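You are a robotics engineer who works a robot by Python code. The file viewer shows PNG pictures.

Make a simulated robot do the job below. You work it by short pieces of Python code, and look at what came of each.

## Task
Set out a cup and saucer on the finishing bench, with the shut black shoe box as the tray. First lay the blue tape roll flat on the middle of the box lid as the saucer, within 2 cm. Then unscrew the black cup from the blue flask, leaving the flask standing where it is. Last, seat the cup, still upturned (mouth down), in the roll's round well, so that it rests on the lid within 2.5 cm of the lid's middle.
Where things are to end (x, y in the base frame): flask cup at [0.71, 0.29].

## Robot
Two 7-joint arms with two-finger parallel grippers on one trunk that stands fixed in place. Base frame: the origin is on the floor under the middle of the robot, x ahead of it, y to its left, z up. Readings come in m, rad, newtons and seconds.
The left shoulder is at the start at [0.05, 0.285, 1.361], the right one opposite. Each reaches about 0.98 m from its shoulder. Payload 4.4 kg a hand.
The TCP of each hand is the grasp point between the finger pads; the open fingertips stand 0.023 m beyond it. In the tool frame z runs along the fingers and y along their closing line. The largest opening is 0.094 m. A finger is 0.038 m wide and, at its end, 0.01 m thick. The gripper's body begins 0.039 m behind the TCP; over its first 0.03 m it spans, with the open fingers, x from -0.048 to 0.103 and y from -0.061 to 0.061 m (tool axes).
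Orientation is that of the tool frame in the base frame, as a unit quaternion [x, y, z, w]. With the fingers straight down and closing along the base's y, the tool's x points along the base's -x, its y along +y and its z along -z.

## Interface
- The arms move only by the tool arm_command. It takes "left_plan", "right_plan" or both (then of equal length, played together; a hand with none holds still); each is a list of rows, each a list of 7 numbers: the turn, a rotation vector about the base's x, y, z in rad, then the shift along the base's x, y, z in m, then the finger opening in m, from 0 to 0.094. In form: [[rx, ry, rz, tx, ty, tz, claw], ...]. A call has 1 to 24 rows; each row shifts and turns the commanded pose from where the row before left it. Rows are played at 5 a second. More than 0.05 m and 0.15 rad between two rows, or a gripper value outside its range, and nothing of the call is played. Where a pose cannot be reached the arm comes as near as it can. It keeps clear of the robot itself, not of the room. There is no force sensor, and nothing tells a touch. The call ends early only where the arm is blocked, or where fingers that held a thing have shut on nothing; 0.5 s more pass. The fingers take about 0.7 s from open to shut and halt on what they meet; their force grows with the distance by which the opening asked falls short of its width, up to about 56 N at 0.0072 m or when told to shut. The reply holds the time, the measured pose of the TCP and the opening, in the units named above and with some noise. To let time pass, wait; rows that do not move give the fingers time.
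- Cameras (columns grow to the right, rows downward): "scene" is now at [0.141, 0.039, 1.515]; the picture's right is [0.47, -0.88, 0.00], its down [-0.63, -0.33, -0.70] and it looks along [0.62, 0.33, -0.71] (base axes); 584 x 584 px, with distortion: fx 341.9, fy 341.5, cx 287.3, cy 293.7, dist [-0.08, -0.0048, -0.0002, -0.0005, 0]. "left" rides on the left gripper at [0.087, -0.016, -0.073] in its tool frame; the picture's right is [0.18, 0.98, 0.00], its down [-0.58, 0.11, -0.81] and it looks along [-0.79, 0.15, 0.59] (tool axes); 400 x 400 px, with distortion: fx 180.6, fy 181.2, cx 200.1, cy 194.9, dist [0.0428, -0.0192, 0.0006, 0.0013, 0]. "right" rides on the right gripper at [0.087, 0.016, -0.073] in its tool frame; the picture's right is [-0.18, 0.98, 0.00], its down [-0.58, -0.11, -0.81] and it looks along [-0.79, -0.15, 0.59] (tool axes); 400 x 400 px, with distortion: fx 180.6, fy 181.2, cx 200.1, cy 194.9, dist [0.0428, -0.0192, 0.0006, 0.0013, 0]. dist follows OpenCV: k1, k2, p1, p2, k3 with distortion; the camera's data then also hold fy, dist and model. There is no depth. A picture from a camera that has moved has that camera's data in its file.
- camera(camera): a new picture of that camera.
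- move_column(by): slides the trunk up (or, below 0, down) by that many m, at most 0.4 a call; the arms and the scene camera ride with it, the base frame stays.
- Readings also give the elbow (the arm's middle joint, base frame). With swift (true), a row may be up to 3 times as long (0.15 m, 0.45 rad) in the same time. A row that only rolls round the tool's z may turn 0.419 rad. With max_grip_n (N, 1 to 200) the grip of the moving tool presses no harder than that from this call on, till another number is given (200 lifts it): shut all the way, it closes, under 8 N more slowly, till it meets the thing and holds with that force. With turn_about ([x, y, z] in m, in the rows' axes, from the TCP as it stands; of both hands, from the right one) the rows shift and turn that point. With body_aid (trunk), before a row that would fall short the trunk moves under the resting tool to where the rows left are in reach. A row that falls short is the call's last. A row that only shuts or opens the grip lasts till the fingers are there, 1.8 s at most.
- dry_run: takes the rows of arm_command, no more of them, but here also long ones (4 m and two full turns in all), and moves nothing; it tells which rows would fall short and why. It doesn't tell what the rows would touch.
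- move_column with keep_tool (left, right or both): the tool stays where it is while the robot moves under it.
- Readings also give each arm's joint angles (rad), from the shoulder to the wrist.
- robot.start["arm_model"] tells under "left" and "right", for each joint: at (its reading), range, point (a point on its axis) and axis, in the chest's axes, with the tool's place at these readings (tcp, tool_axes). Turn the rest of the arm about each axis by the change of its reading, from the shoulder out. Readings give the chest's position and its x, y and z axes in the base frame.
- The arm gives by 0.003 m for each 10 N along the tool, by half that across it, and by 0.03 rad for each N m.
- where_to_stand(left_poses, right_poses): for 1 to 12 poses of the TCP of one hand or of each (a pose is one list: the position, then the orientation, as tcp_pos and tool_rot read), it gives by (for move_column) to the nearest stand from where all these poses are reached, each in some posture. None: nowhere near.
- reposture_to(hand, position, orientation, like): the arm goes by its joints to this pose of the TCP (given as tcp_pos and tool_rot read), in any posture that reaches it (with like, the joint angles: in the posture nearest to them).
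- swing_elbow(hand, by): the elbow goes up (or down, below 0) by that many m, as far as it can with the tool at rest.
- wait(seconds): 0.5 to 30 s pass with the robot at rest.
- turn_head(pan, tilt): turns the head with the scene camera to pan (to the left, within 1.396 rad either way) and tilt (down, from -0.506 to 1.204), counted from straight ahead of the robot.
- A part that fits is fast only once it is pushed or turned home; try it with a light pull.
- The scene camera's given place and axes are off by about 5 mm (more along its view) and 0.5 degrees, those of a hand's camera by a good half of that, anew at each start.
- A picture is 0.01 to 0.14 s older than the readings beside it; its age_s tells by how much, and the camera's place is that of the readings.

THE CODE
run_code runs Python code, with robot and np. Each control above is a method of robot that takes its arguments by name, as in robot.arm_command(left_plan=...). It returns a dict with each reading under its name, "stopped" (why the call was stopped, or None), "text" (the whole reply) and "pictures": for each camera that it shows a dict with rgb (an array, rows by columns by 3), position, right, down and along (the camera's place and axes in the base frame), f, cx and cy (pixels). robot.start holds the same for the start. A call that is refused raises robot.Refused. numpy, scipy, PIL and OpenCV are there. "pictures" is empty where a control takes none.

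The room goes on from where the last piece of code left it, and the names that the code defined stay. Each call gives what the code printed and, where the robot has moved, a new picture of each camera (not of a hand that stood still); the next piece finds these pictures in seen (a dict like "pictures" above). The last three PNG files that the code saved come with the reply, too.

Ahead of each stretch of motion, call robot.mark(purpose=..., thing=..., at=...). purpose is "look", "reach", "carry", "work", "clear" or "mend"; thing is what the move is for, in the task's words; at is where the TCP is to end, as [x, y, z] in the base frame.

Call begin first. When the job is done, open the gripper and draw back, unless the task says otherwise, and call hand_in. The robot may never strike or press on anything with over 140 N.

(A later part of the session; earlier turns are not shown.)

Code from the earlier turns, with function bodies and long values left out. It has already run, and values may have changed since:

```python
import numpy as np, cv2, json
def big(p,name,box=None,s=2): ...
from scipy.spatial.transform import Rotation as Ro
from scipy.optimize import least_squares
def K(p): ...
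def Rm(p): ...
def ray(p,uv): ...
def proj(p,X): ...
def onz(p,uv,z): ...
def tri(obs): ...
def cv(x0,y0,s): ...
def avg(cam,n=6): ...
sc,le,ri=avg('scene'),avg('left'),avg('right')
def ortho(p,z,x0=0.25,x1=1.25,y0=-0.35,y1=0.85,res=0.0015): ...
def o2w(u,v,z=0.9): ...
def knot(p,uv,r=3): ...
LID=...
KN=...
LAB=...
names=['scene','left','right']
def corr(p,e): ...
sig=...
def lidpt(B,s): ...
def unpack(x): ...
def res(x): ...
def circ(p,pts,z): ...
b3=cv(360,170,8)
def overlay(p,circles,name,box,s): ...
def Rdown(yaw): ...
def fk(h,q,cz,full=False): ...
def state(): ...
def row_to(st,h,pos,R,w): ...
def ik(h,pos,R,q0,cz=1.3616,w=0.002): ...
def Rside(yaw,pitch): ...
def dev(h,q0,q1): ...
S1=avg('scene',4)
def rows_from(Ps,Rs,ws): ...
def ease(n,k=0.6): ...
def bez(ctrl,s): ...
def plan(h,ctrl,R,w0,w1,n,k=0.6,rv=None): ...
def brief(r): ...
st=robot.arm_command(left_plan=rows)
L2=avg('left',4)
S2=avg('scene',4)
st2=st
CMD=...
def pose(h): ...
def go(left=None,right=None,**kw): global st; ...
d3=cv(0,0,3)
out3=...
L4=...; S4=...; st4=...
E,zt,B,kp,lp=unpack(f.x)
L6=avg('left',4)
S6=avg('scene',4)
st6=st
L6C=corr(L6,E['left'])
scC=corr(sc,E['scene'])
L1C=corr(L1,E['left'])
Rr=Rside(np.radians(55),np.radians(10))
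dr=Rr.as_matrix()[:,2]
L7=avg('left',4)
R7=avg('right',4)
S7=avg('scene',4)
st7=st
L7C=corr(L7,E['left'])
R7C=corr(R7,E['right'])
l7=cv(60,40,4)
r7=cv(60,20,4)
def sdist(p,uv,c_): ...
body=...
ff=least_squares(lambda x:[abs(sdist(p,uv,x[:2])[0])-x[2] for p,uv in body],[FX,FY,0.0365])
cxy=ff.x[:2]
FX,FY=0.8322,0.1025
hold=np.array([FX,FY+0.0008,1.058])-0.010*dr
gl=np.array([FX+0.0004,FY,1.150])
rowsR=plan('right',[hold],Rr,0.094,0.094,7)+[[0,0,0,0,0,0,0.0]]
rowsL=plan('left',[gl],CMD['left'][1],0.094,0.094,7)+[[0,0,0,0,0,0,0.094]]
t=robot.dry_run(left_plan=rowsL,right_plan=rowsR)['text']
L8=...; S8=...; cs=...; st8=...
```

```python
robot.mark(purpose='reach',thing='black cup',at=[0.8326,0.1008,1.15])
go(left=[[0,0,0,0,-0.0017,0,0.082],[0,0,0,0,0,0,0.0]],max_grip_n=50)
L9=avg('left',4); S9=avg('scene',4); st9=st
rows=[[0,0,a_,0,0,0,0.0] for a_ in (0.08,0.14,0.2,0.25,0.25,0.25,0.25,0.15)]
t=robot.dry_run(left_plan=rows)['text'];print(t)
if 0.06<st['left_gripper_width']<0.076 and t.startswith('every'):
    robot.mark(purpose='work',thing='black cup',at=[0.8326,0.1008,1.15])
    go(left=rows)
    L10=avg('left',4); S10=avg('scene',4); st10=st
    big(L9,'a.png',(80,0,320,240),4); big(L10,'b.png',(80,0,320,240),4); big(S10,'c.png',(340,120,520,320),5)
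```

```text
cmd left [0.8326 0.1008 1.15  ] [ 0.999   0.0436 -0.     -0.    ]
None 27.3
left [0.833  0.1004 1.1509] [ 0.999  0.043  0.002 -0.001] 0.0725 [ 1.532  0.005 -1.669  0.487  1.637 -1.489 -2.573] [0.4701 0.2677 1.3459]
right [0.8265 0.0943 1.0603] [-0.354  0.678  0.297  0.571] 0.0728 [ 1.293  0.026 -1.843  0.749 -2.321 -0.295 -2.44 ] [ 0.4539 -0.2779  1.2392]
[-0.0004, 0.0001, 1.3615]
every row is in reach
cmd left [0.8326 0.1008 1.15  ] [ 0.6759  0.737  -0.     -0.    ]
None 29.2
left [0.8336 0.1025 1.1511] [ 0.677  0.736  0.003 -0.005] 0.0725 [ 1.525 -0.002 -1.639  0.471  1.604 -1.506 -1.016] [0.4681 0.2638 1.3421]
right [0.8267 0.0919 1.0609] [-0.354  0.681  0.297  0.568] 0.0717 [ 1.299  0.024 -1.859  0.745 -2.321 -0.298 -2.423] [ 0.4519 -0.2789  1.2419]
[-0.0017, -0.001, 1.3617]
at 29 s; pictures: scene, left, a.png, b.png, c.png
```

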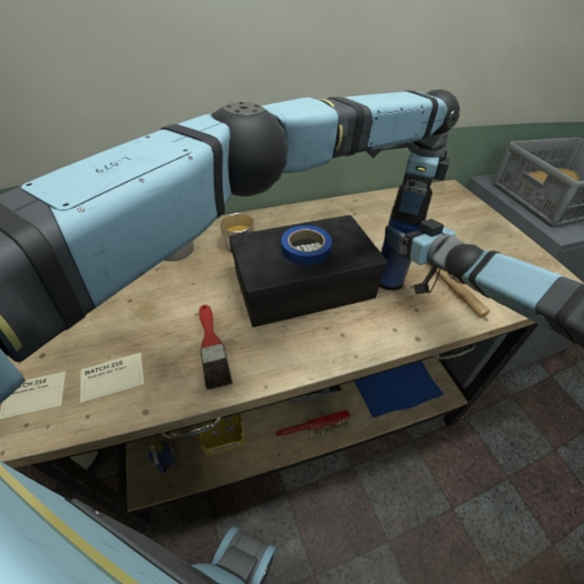

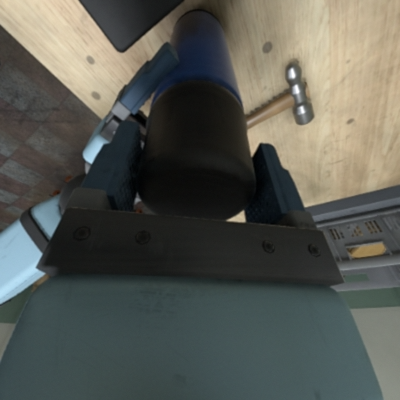

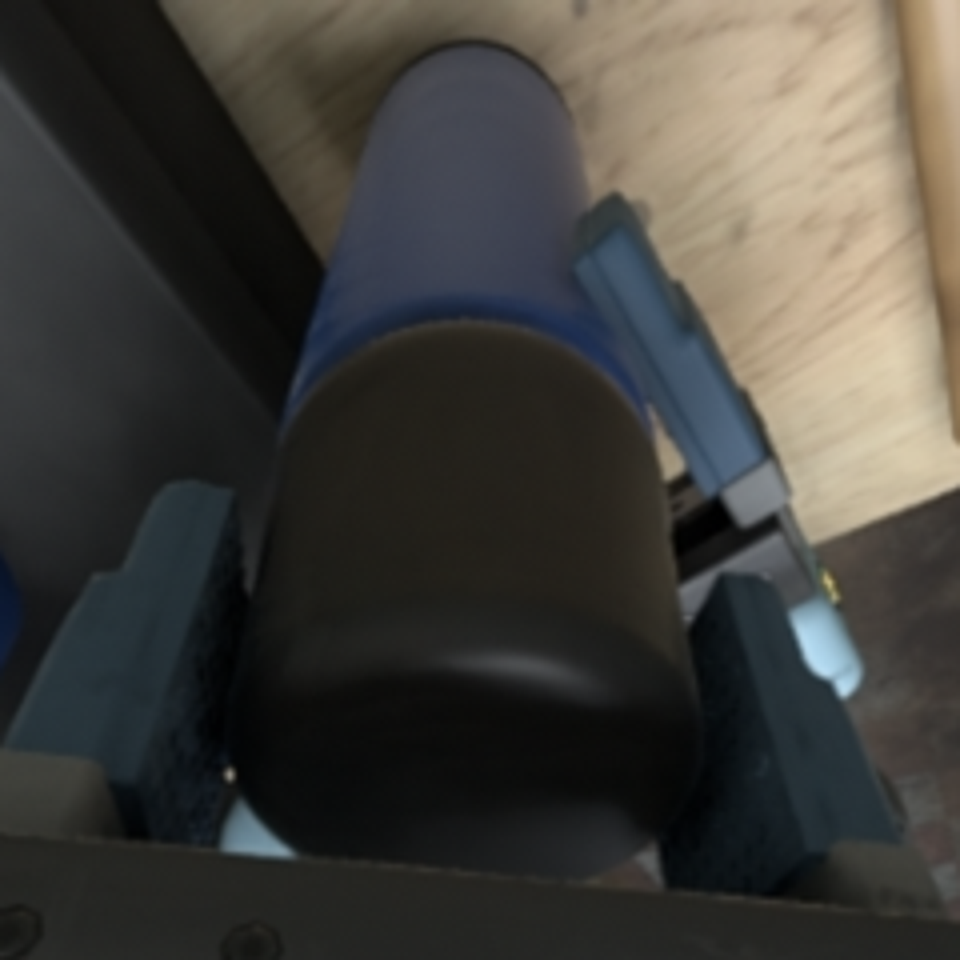

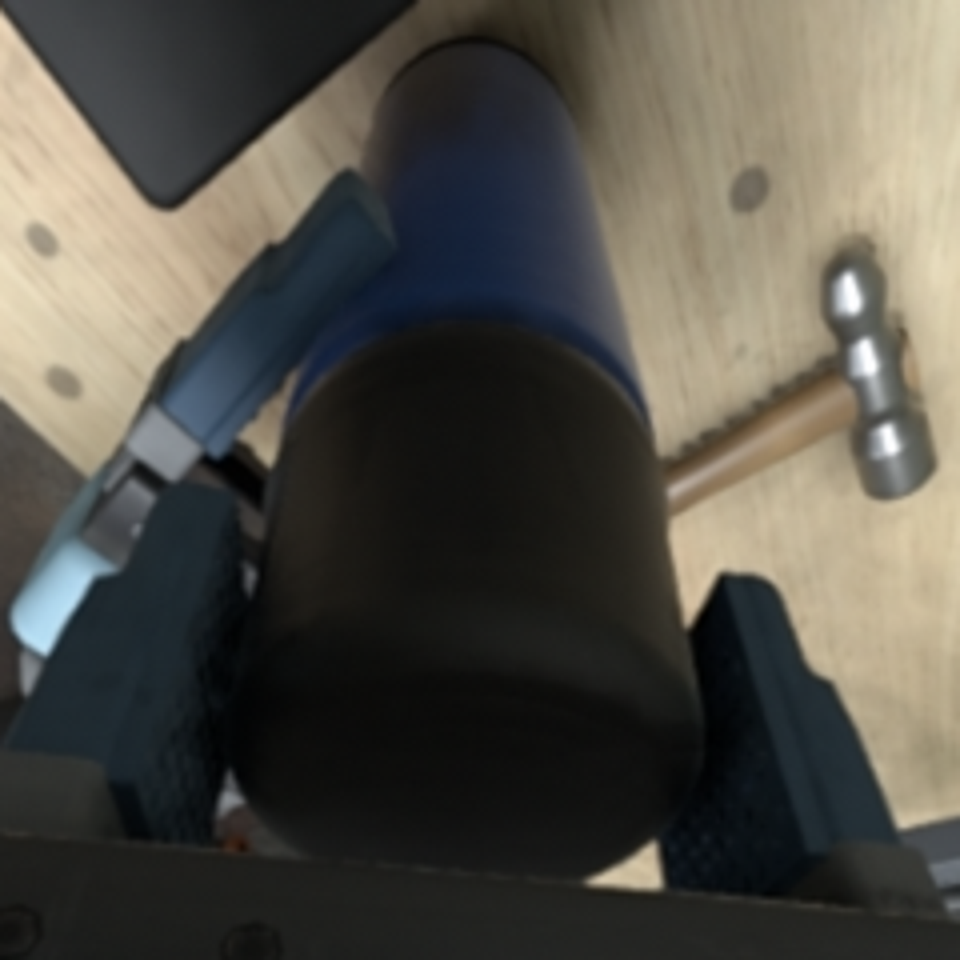

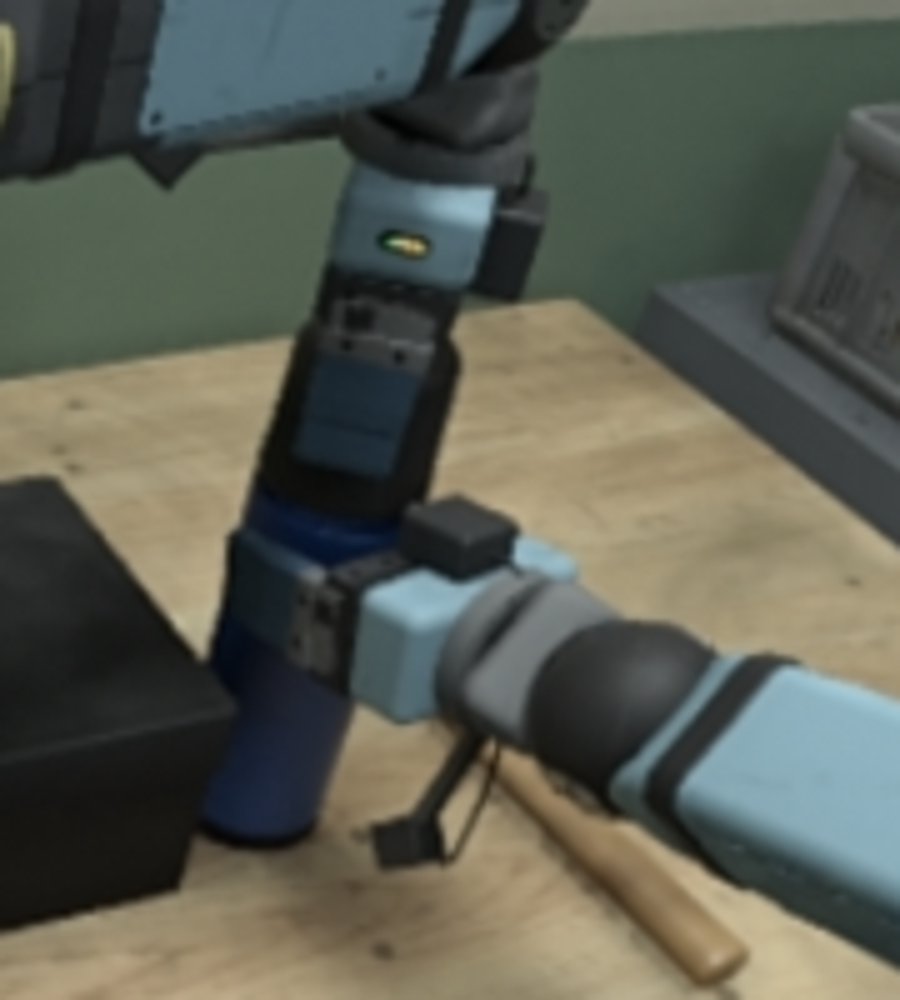

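```python
l9=cv(80,0,4)
def tool_cam(p,s_,h='left'):
    R=Ro.from_quat(s_[h+'_tool_rot']).inv(); q=dict(p)
    q['position']=R.apply(p['position']-np.array(s_[h+'_tcp_pos']))
    for k in ('right','down','along'): q[k]=R.apply(p[k])
    return q
for p,s_ in ((L2,st2),(L4,st4),(L6,st6),(L7,st7),(L8,st8),(L9,st9),(L10,st10)): print(tool_cam(p,s_)['position'])
for nm,p in (('L7',L7),('L9',L9),('L10',L10),('L6',L6)):
    print(nm,[proj(corr(p,E['left']),np.r_[k,zt])[0].round(1) for k in kp[:8]])
big(L7,'a.png',(0,0,400,220),3);big(L9,'b.png',(0,0,400,220),3);big(L10,'c.png',(0,0,400,220),3)
for p in (L9,L10): print(p['rgb'][68:84,195:200].mean(1).round(0).T)
```

```text
[ 0.0868 -0.0181 -0.0733]
[ 0.0866 -0.016  -0.073 ]
[ 0.0851 -0.0157 -0.0728]
[ 0.089  -0.0169 -0.0733]
[ 0.0875 -0.0159 -0.072 ]
[ 0.0891 -0.0175 -0.073 ]
[ 0.0869 -0.015  -0.0722]
L7 [array([225.7, 130.8]), array([159.6, 139. ]), array([231.3,  92.7]), array([233.9,  42.7]), array([-41.1, 142.1]), array([-25.9, 107.4]), array([19828.9, 75802. ]), array([356.6, -67. ])]
L9 [array([227.2, 148.3]), array([155.2, 156.2]), array([233.8, 109.8]), array([237.6,  57. ]), array([-61.4, 159.1]), array([-49.2, 124.4]), array([1826169.4, 6202096.9]), array([380.5, -60.1])]
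L10 [array([93.3, 96.1]), array([ 13.2, -48.2]), array([144.8,  97.1]), array([190.4,  92.8]), array([263.7, 360.5]), array([ -368.6, -2065.2]), array([408.5,  -0.8]), array([245.3, 155.7])]
L6 [array([-27.4, 106.3]), array([-10.2,   0.9]), array([ 38.5, 145.3]), array([ 84.8, 169.3]), array([ 22007.8, -40088.3]), array([-8429.1, 17090.2]), array([226.7, 208.9]), array([101., 213.])]
[[62. 61. 60. 59. 55. 48. 41. 35. 29. 26. 28. 40. 57. 56. 49. 44.]
 [67. 67. 66. 66. 63. 58. 52. 47. 40. 36. 35. 43. 56. 53. 45. 40.]
 [83. 83. 83. 83. 82. 80. 76. 71. 63. 56. 51. 52. 56. 47. 37. 33.]]
[[21. 21. 21. 21. 20. 19. 19. 18. 17. 15. 14. 15. 20. 20. 21. 20.]
 [35. 35. 35. 36. 35. 33. 31. 29. 27. 25. 22. 20. 22. 21. 21. 19.]
 [58. 59. 60. 60. 59. 56. 53. 48. 44. 40. 35. 30. 27. 22. 20. 18.]]
at 29 s; pictures: a.png, b.png, c.png
```

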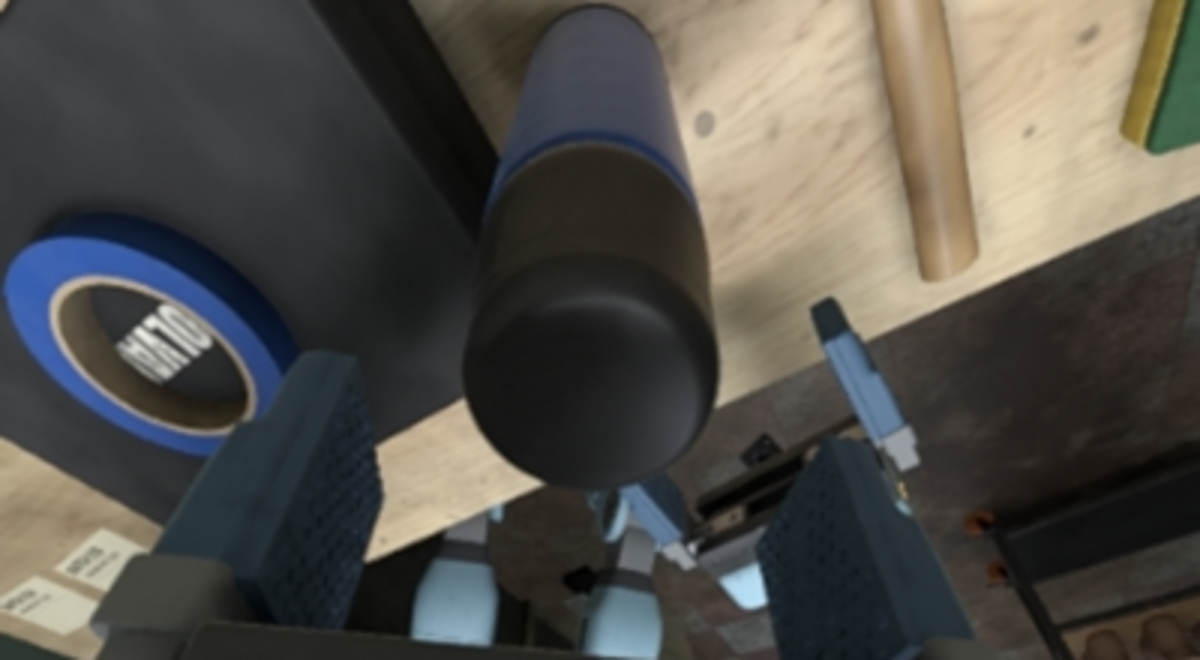

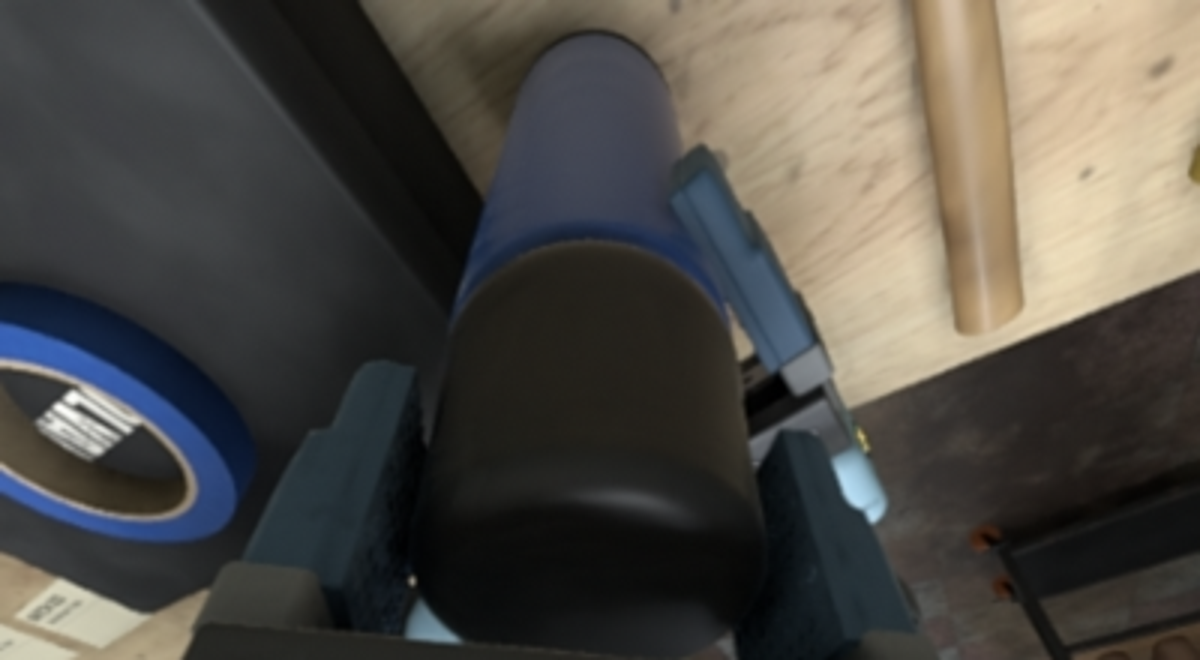

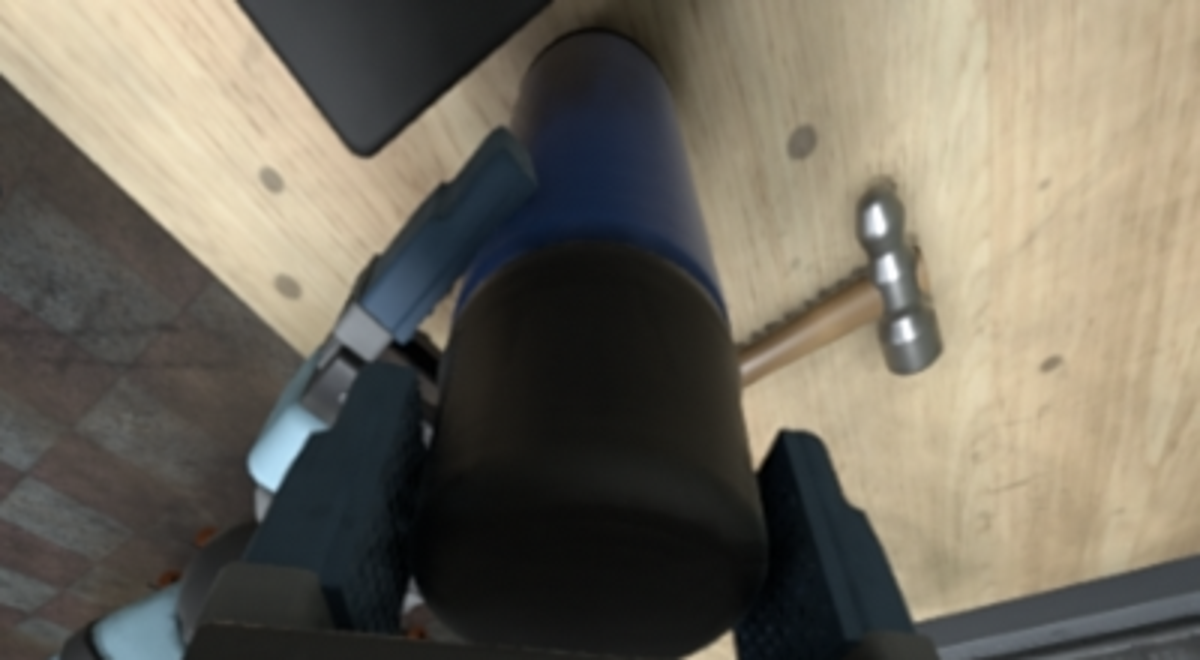

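```python
for p in (sc,S1,S2,S4,S6,S7,S8,S9,S10): print(p['position'],p['along'])
KN[0]+=[('left',L10,d3(287,287))]; KN[3]+=[('left',L7,d3(704,123))]
LID[1][1].append(('left',L10,d3(363,162))); LID[0][1].append(('left',L9,d3(148,615))); LID[1][1].append(('left',L6,d3(120,549))); LID[2][1].append(('left',L6,d3(560,649)))
KN+= [[('left',L10,d3(271,180)),('left',L2,d3(665,272))],[('left',L7,d3(1088,36)),('left',L9,d3(1159,68))],[('left',L7,d3(1029,132)),('left',L9,d3(1086,173))]]
def BA():
    pics={}
    for o in KN+LAB+[l[1] for l in LID]:
        for n,p,uv in o: pics.setdefault(id(p),(n,p,len(pics)))
    nk,nl=len(KN),len(LAB)
    def un(x):
        E={n:x[6*i:6*i+6] for i,n in enumerate(names)}
        return E,x[18],x[19:25],x[25:25+2*nk].reshape(-1,2),x[25+2*nk:25+2*nk+2*nl].reshape(-1,2),x[25+2*nk+2*nl:].reshape(-1,6)
    def rs(x):
        E,zt,B,kp,lp,D=un(x); r=[]
        for n in names: r+=list(E[n]/sig[n])
        r+=list((D/[.0015,.0015,.0015,.001,.001,.001]).ravel())
        Cc={k:corr(p,E[n]+D[i]) for k,(n,p,i) in pics.items()}
        r.append((B[2]-zt-0.1198)/0.001)
        for o,k in zip(KN,kp):
            for n,p,uv in o: r+=list((proj(Cc[id(p)],np.r_[k,zt])[0]-uv)/0.35)
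        for o,k in zip(LAB,lp):
            for n,p,uv in o: r+=list((proj(Cc[id(p)],np.r_[k,B[2]])[0]-uv)/0.5)
        for s_,o in LID:
            for n,p,uv in o: r+=list((proj(Cc[id(p)],lidpt(B,s_))[0]-uv)/0.6)
        return np.array(r)
    x0=np.r_[np.concatenate([E[n] for n in names]),zt,B,np.ravel([onz(o[0][1],o[0][2],0.9)[:2] for o in KN]),np.ravel([onz(o[0][1],o[0][2],1.02)[:2] for o in LAB]),np.zeros(6*len(pics))]
    f=least_squares(rs,x0,x_scale=0.01,loss='soft_l1',max_nfev=40)
    return f,un(f.x),pics
f2,(E,zt,B,kp,lp,D),pics=BA(); sd=np.sqrt(np.diag(np.linalg.inv(f2.jac.T@f2.jac)))
print(E,zt,B,sd[6:12],sd[18:22]);print(D, np.abs(f2.fun).max())
# nominal hand camera in tool frame
TC=dict(L9); TC['position']=np.array([0.087,-0.016,-0.073])
for k in ('right','down','along'): TC[k]=np.mean([tool_cam(p,s_)[k] for p,s_ in ((L2,st2),(L4,st4),(L6,st6),(L7,st7),(L8,st8),(L9,st9),(L10,st10))],0)
TCc=corr(TC,E['left'])
rim=[l9(*q) for q in [(287,430),(320,385),(380,338),(470,319),(550,335),(610,378),(645,430)]]
for z in (0.050,0.053,0.056,0.059): print(z,circ(TCc,rim,z))
print('base',circ(TCc,[l9(*q) for q in [(385,92),(420,53),(475,39),(530,57),(565,100)]],0.25))
in3=[d3(*q) for q in [(270,306),(190,321),(135,370),(127,415),(160,490),(240,560),(340,603),(410,609),(552,560),(561,505),(530,430),(450,362),(360,320)]]
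for z in (0.002,0.004,0.006): print('roll in grip',z,circ(TCc,out3,z),circ(TCc,in3,z))
```

```text
[0.141 0.039 1.515] [ 0.618   0.3269 -0.715 ]
[0.1404 0.0388 1.5169] [ 0.6184  0.327  -0.7146]
[0.1411 0.0389 1.5142] [ 0.618   0.3269 -0.715 ]
[0.1413 0.0391 1.5163] [ 0.6179  0.3269 -0.7151]
[0.1412 0.0393 1.5153] [ 0.6179  0.3267 -0.7151]
[0.141  0.0388 1.515 ] [ 0.6181  0.327  -0.7149]
[0.1408 0.0392 1.515 ] [ 0.6181  0.3268 -0.7149]
[0.1407 0.0392 1.5143] [ 0.6182  0.3268 -0.7149]
[0.1405 0.0391 1.5157] [ 0.6183  0.3269 -0.7147]
{'scene': array([-0.0052,  0.0028, -0.0007,  0.0031,  0.0015,  0.0093]), 'left': array([-0.0005,  0.003 ,  0.0012,  0.0025,  0.0025,  0.0023]), 'right': array([-0.0014,  0.0023, -0.0017,  0.0005, -0.0011, -0.004 ])} 0.8986463375467062 [ 0.7155  0.2902  1.0184  0.317   0.1963 -0.784 ] [0.0024 0.0027 0.0025 0.0012 0.0024 0.002 ] [0.0031 0.001  0.0009 0.003 ]
[[-0.0003  0.0001 -0.      0.0002  0.0001  0.0002]
 [-0.001   0.0002  0.0003  0.0002  0.0009 -0.0002]
 [-0.0002  0.0003 -0.0003  0.0001 -0.0002 -0.0002]
 [-0.0003  0.0001  0.0004  0.0002  0.0002  0.0001]
 [ 0.0007  0.     -0.001  -0.0007 -0.0011  0.0013]
 [ 0.0001 -0.0006 -0.0004 -0.0008  0.0004 -0.0009]
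 [ 0.0003  0.0004 -0.0001  0.0003 -0.0003 -0.0002]
 [-0.0001  0.      0.0006  0.0003  0.0002  0.0002]
 [-0.0002  0.0002  0.      0.0016  0.0004 -0.0004]
 [ 0.0003 -0.0001  0.0002 -0.0003 -0.0005  0.0005]] 335.1904893906598
0.05 (array([-0.0001,  0.0007,  0.0364]), np.float64(0.0004))
0.053 (array([-0.0022,  0.001 ,  0.0372]), np.float64(0.0004))
0.056 (array([-0.0042,  0.0013,  0.0381]), np.float64(0.0004))
0.059 (array([-0.0063,  0.0016,  0.039 ]), np.float64(0.0004))
base (array([-0.0035,  0.001 ,  0.0393]), np.float64(0.0003))
roll in grip 0.002 (array([ 0.0021, -0.0428,  0.0548]), np.float64(0.0009)) (array([ 0.0008, -0.0432,  0.0378]), np.float64(0.0011))
roll in grip 0.004 (array([-0.0001, -0.0436,  0.0563]), np.float64(0.0009)) (array([-0.0015, -0.044 ,  0.0388]), np.float64(0.0011))
roll in grip 0.006 (array([-0.0023, -0.0443,  0.0577]), np.float64(0.0009)) (array([-0.0037, -0.0448,  0.0398]), np.float64(0.0011))
at 29 s; pictures: none, as the robot has not moved
```

```python
KN.pop(10)
P,R=pose('left'); ax=np.array([0.8315,0.1008]); ecc=np.array([-0.0025,0,0])
ang=np.r_[0,np.cumsum([0.1]+[0.149]*23)]
Rs=[Ro.from_rotvec([0,0,t_])*R for t_ in ang]
a0=(P+R.apply(ecc))[:2]
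Ps=[np.r_[a0+(ax-a0)*min(1,i/5),P[2]+0.003*t_/ang[-1]]-Rs[i].apply(ecc) for i,t_ in enumerate(ang)]
rows=rows_from(Ps,Rs,np.zeros(25))
t=robot.dry_run(left_plan=rows)['text'];print(t)
if t.startswith('every'):
    robot.mark(purpose='work',thing='black cup',at=Ps[-1].tolist())
    go(left=rows)
    L11=avg('left',4); S11=avg('scene',4); st11=st
    big(L11,'b.png',(80,0,320,240),4); big(S11,'c.png',(340,120,520,320),5)
    print(L11['rgb'][68:84,195:200].mean(1).round(0).T)
```

```text
every row is in reach
cmd left [0.8326 0.0986 1.153 ] [-0.8528  0.5222 -0.      0.    ]
None 34.5
left [0.8336 0.1003 1.1544] [ 0.851 -0.524 -0.001 -0.001] 0.0725 [ 1.534 -0.002 -1.67   0.476  1.641 -1.494  2.515] [0.4687 0.2675 1.3421]
right [0.8269 0.093  1.0605] [-0.358  0.679  0.297  0.568] 0.0717 [ 1.297  0.024 -1.855  0.745 -2.323 -0.297 -2.431] [ 0.4519 -0.2789  1.2419]
[-0.0016, -0.0006, 1.3616]
[[ 26.  28.  31.  35.  39.  41.  41.  48.  63.  78.  80.  75.  56.  43.
   42.  41.]
 [ 44.  47.  51.  57.  63.  65.  64.  67.  77.  88.  89.  81.  59.  43.
   39.  38.]
 [ 79.  84.  90. 101. 112. 116. 112. 109. 112. 116. 112.  98.  68.  43.
   36.  33.]]
at 34 s; pictures: scene, left, b.png, c.png
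```

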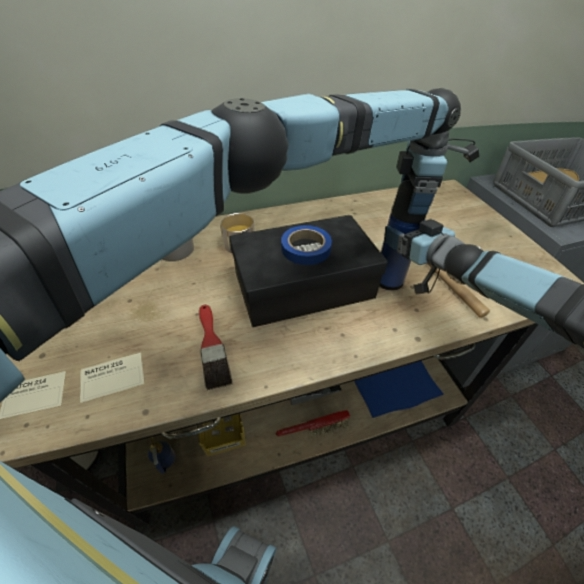

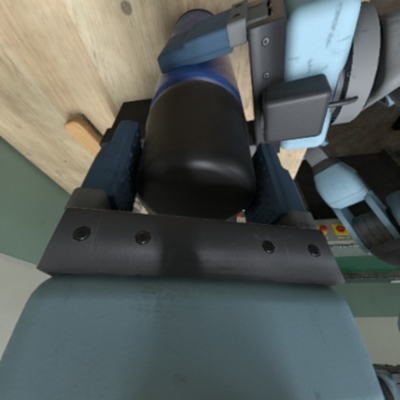

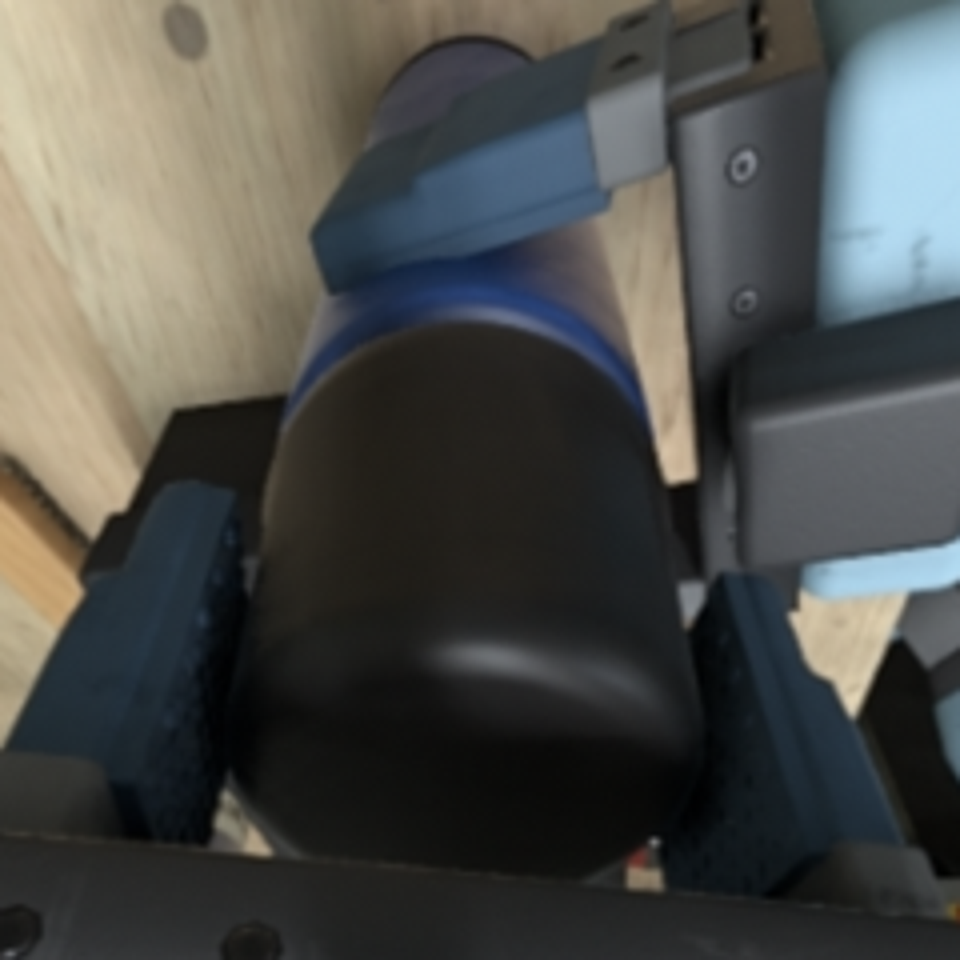

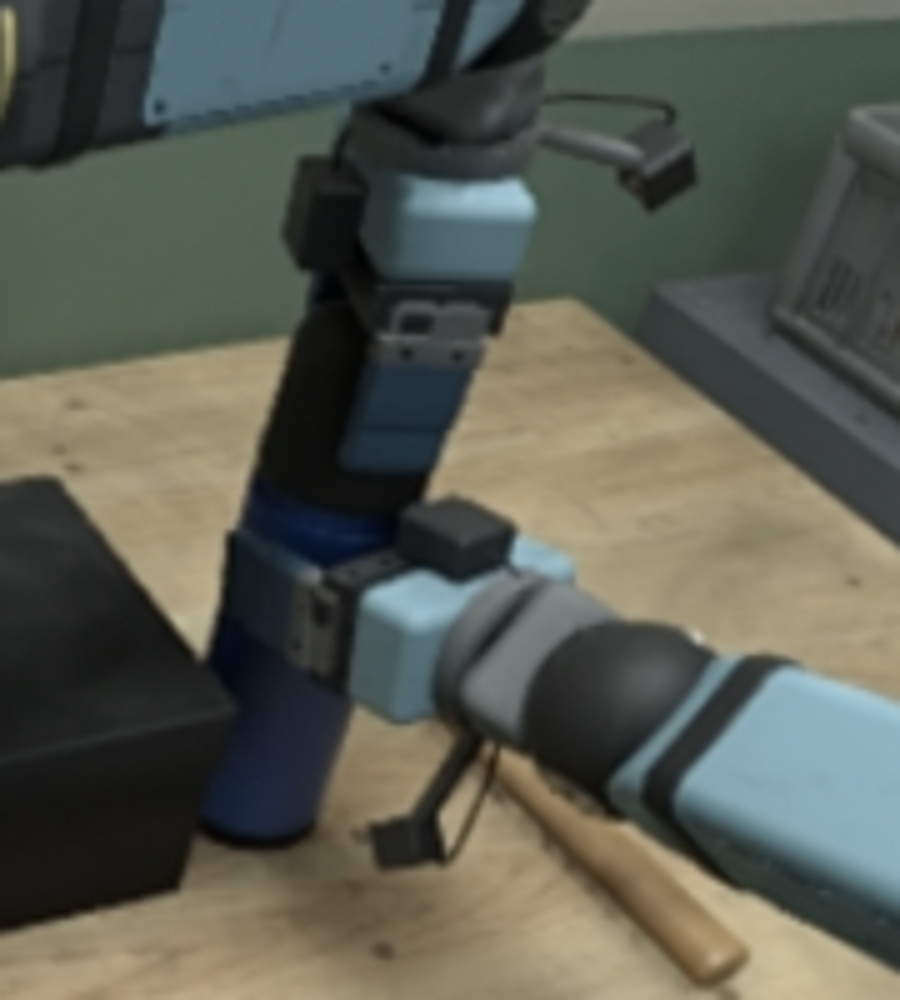

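```python
P,R=pose('left'); a0=P+R.apply(ecc)
ang=[0,0.12,0.25,0.36,0.36]; dz=[0,0.0005,0.001,0.002,0.008]
Rs=[Ro.from_rotvec([0,0,t_])*R for t_ in ang]; Ps=[a0+[0,0,dz[i]]-Rs[i].apply(ecc) for i in range(5)]
rows=rows_from(Ps,Rs,np.zeros(5))
t=robot.dry_run(left_plan=rows)['text'];print(t)
if t.startswith('every'):
    robot.mark(purpose='work',thing='black cup',at=Ps[-1].tolist())
    go(left=rows)
    L12=avg('left',4); S12=avg('scene',4); st12=st
    big(L12,'b.png',(80,0,320,240),4); big(S12,'c.png',(340,120,520,320),5)
    print(L11['position'],L12['position'])
```

```text
every row is in reach
cmd left [0.8333 0.0991 1.161 ] [-0.9325  0.3611  0.      0.    ]
None 35.7
left [0.8338 0.1008 1.1565] [ 0.932 -0.361 -0.001 -0.004] 0.0725 [ 1.55   0.    -1.71   0.48   1.676 -1.489  2.882] [0.4681 0.2658 1.3485]
right [0.8263 0.094  1.0613] [-0.356  0.677  0.298  0.571] 0.0717 [ 1.299  0.028 -1.85   0.75  -2.321 -0.298 -2.433] [ 0.4516 -0.2754  1.2412]
[0.0006, 0.001, 1.3611]
[0.8867 0.0288 1.2258] [0.9103 0.052  1.2283]
at 36 s; pictures: scene, left, b.png, c.png
```

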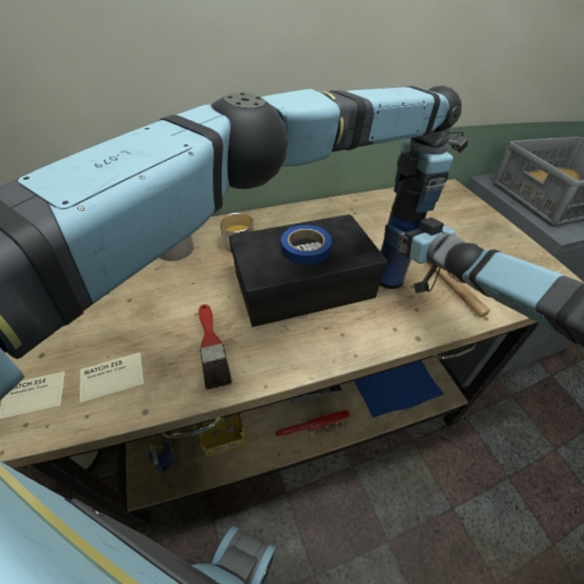

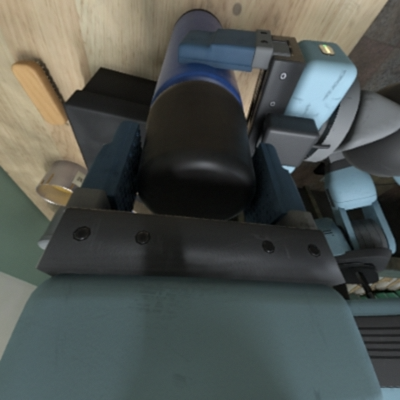

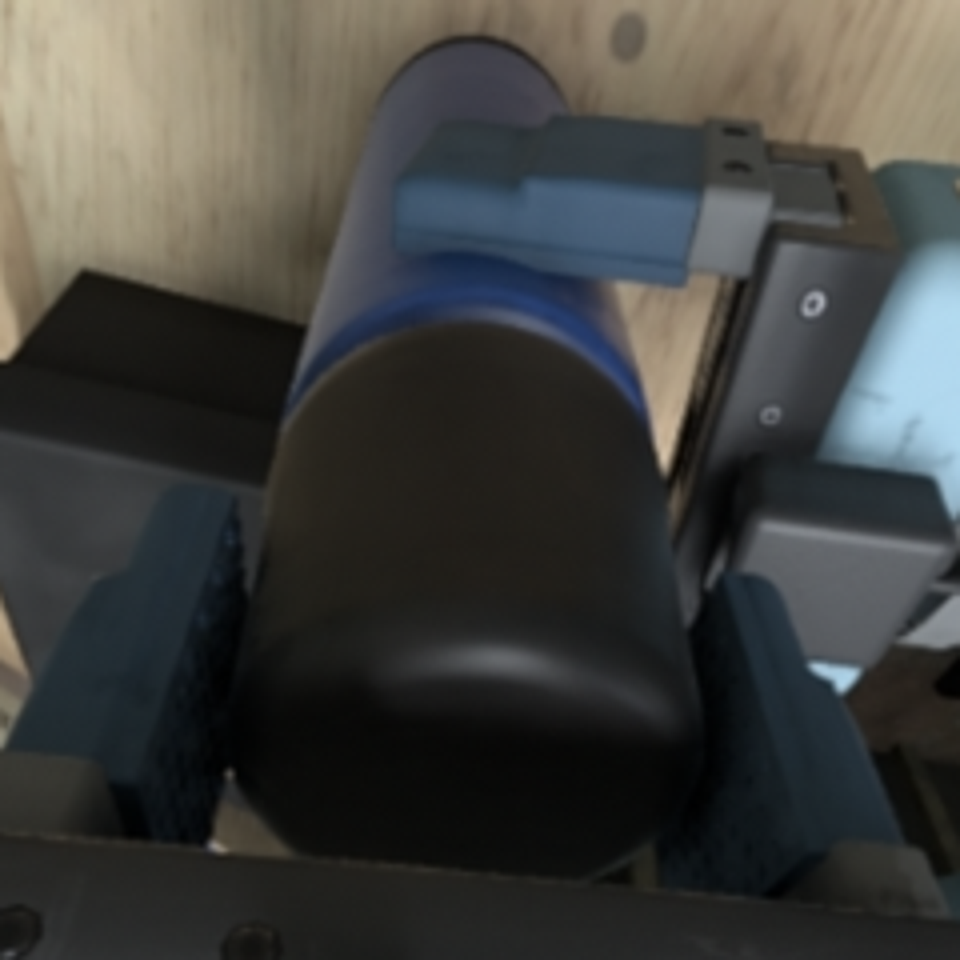

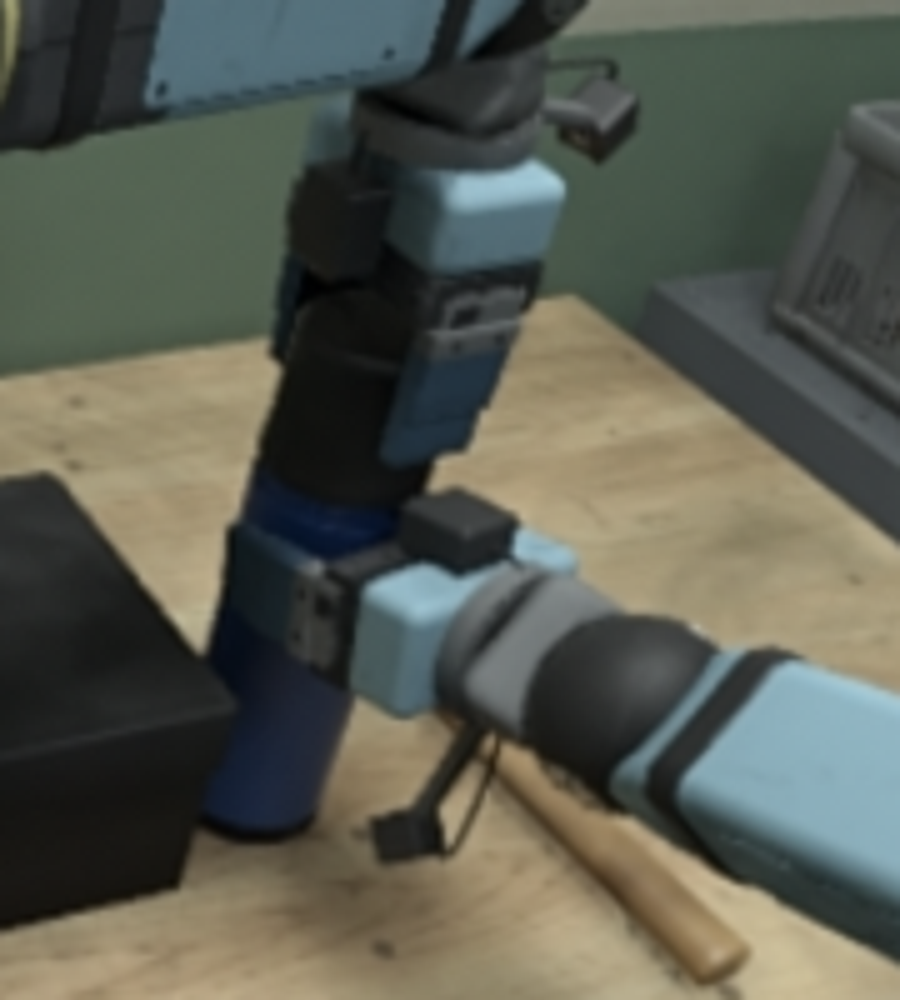

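```python
P,R=pose('left'); tg=np.array([0.8325,0.1010,1.1548])
rows=[[0,0,0,0,0,tg[2]-P[2],0.0],[0,0,0,0,0,0,0.09],[0,0,-0.14,tg[0]-P[0],tg[1]-P[1],0,0.09]]+[[0,0,-a_,0,0,0,0.09] for a_ in [0.3]+[0.41]*11+[0.3,0.15]]+[[0,0,0,0,0,0,0.0]]
t=robot.dry_run(left_plan=rows)['text'];print(t)
if t.startswith('every'):
    robot.mark(purpose='work',thing='black cup',at=tg.tolist())
    go(left=rows)
    L13=avg('left',4); S13=avg('scene',4); st13=st
    big(L13,'b.png',(80,0,320,240),4); big(S13,'c.png',(340,120,520,320),5)
```

```text
every row is in reach
cmd left [0.8325 0.101  1.1548] [ 0.9974  0.0721 -0.     -0.    ]
None 40.6
left [0.8331 0.1015 1.1546] [ 0.997  0.072 -0.001 -0.001] 0.0723 [ 1.541  0.    -1.679  0.476  1.651 -1.499 -2.524] [0.4712 0.2638 1.345 ]
right [0.8261 0.0923 1.0607] [-0.356  0.679  0.298  0.569] 0.0717 [ 1.299  0.026 -1.85   0.749 -2.321 -0.293 -2.431] [ 0.4526 -0.2762  1.2419]
[0.0005, -0.0009, 1.3585]
at 41 s; pictures: scene, left, b.png, c.png
```

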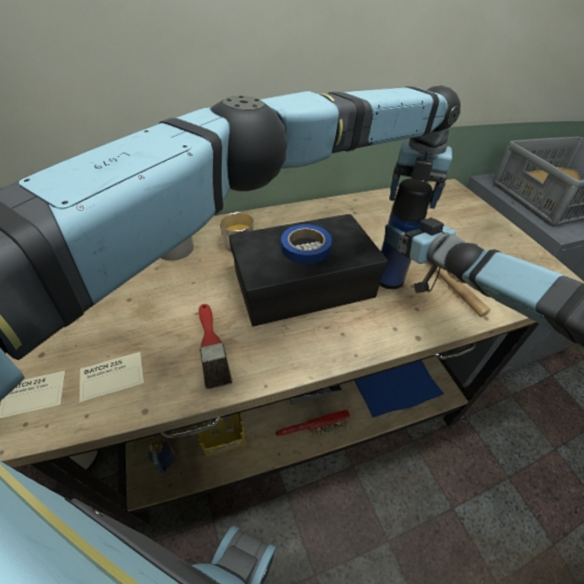

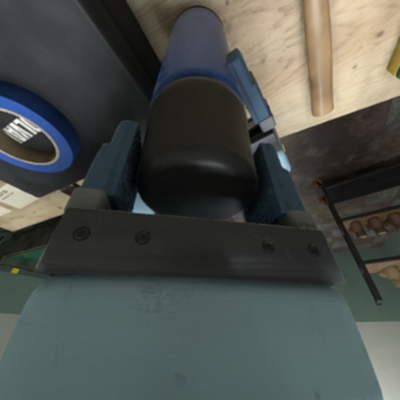

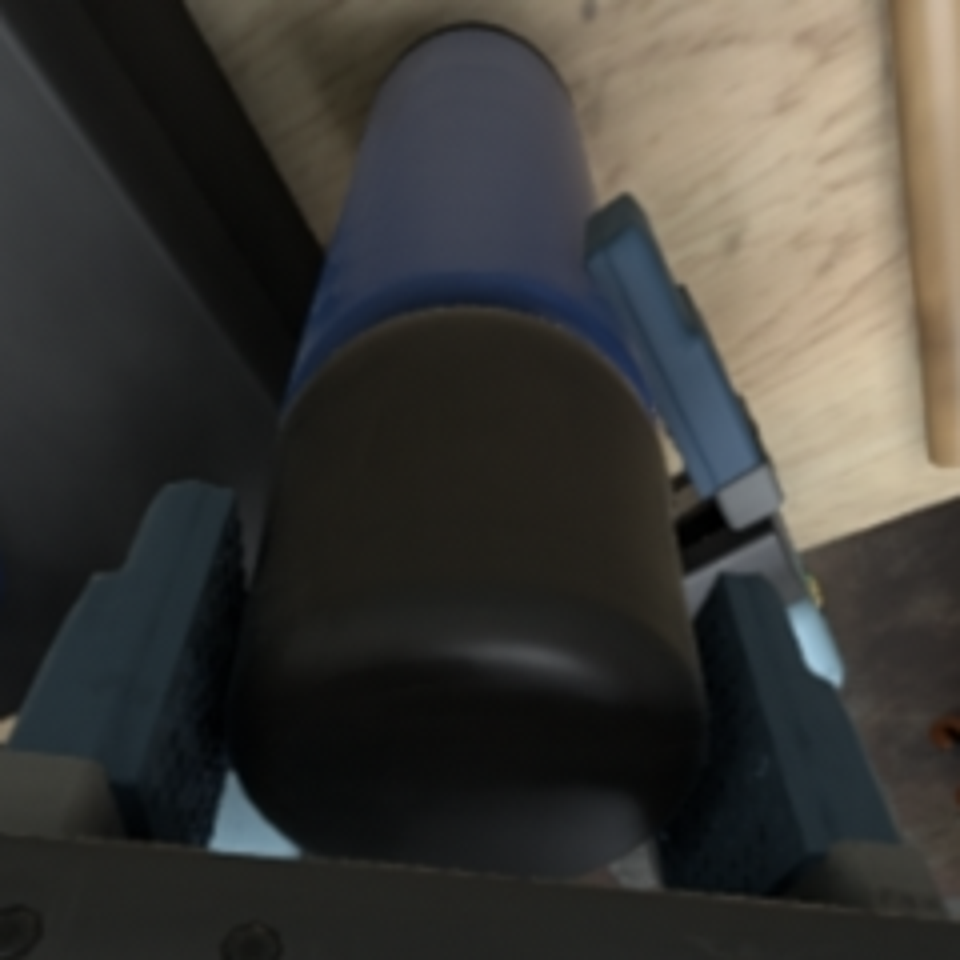

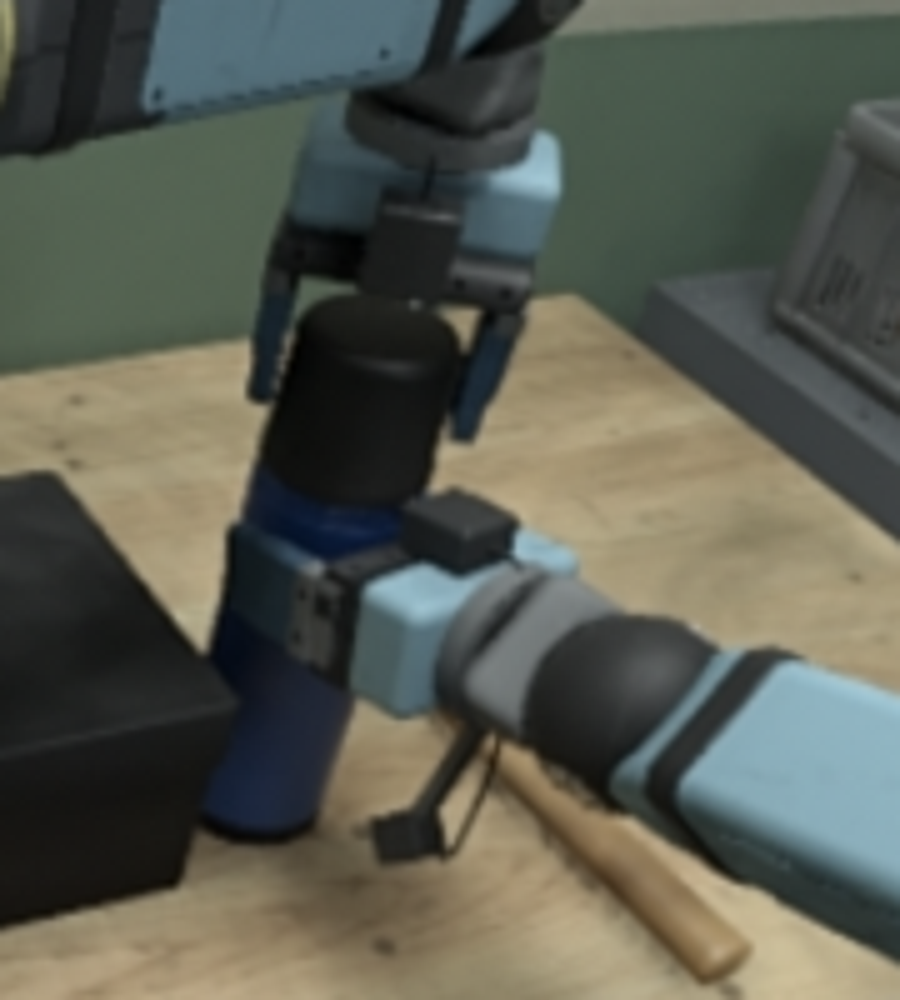

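```python
angs=[0.08,0.13]+[0.149]*17+[0.12]
rows=[[0,0,a_,0,0,a_*0.0045/(2*np.pi),0.0] for a_ in angs]
for r in rows[-4:]: r[5]+=0.0012
t=robot.dry_run(left_plan=rows)['text'];print(t)
if t.startswith('every'):
    robot.mark(purpose='work',thing='black cup',at=(CMD['left'][0]+[0,0,0.007]).tolist())
    go(left=rows)
    L14=avg('left',4); S14=avg('scene',4); st14=st
    big(L14,'b.png',(80,0,320,240),4); big(S14,'c.png',(340,120,520,320),5)
    print(L13['position'],L14['position'])
```

```text
every row is in reach
cmd left [0.8325 0.101  1.1617] [ 0.0671  0.9977 -0.      0.    ]
None 45.0
left [0.8328 0.1017 1.1603] [0.065 0.998 0.005 0.   ] 0.0723 [ 1.546  0.005 -1.681  0.489  1.649 -1.503  0.353] [0.4698 0.2654 1.3475]
right [0.8257 0.0944 1.0596] [-0.356  0.678  0.297  0.57 ] 0.0717 [ 1.293  0.024 -1.847  0.744 -2.328 -0.297 -2.433] [ 0.4501 -0.2771  1.2393]
[0.0007, -0.0004, 1.362]
[0.9199 0.1293 1.2268] [0.7462 0.096  1.2337]
at 45 s; pictures: scene, left, b.png, c.png
```

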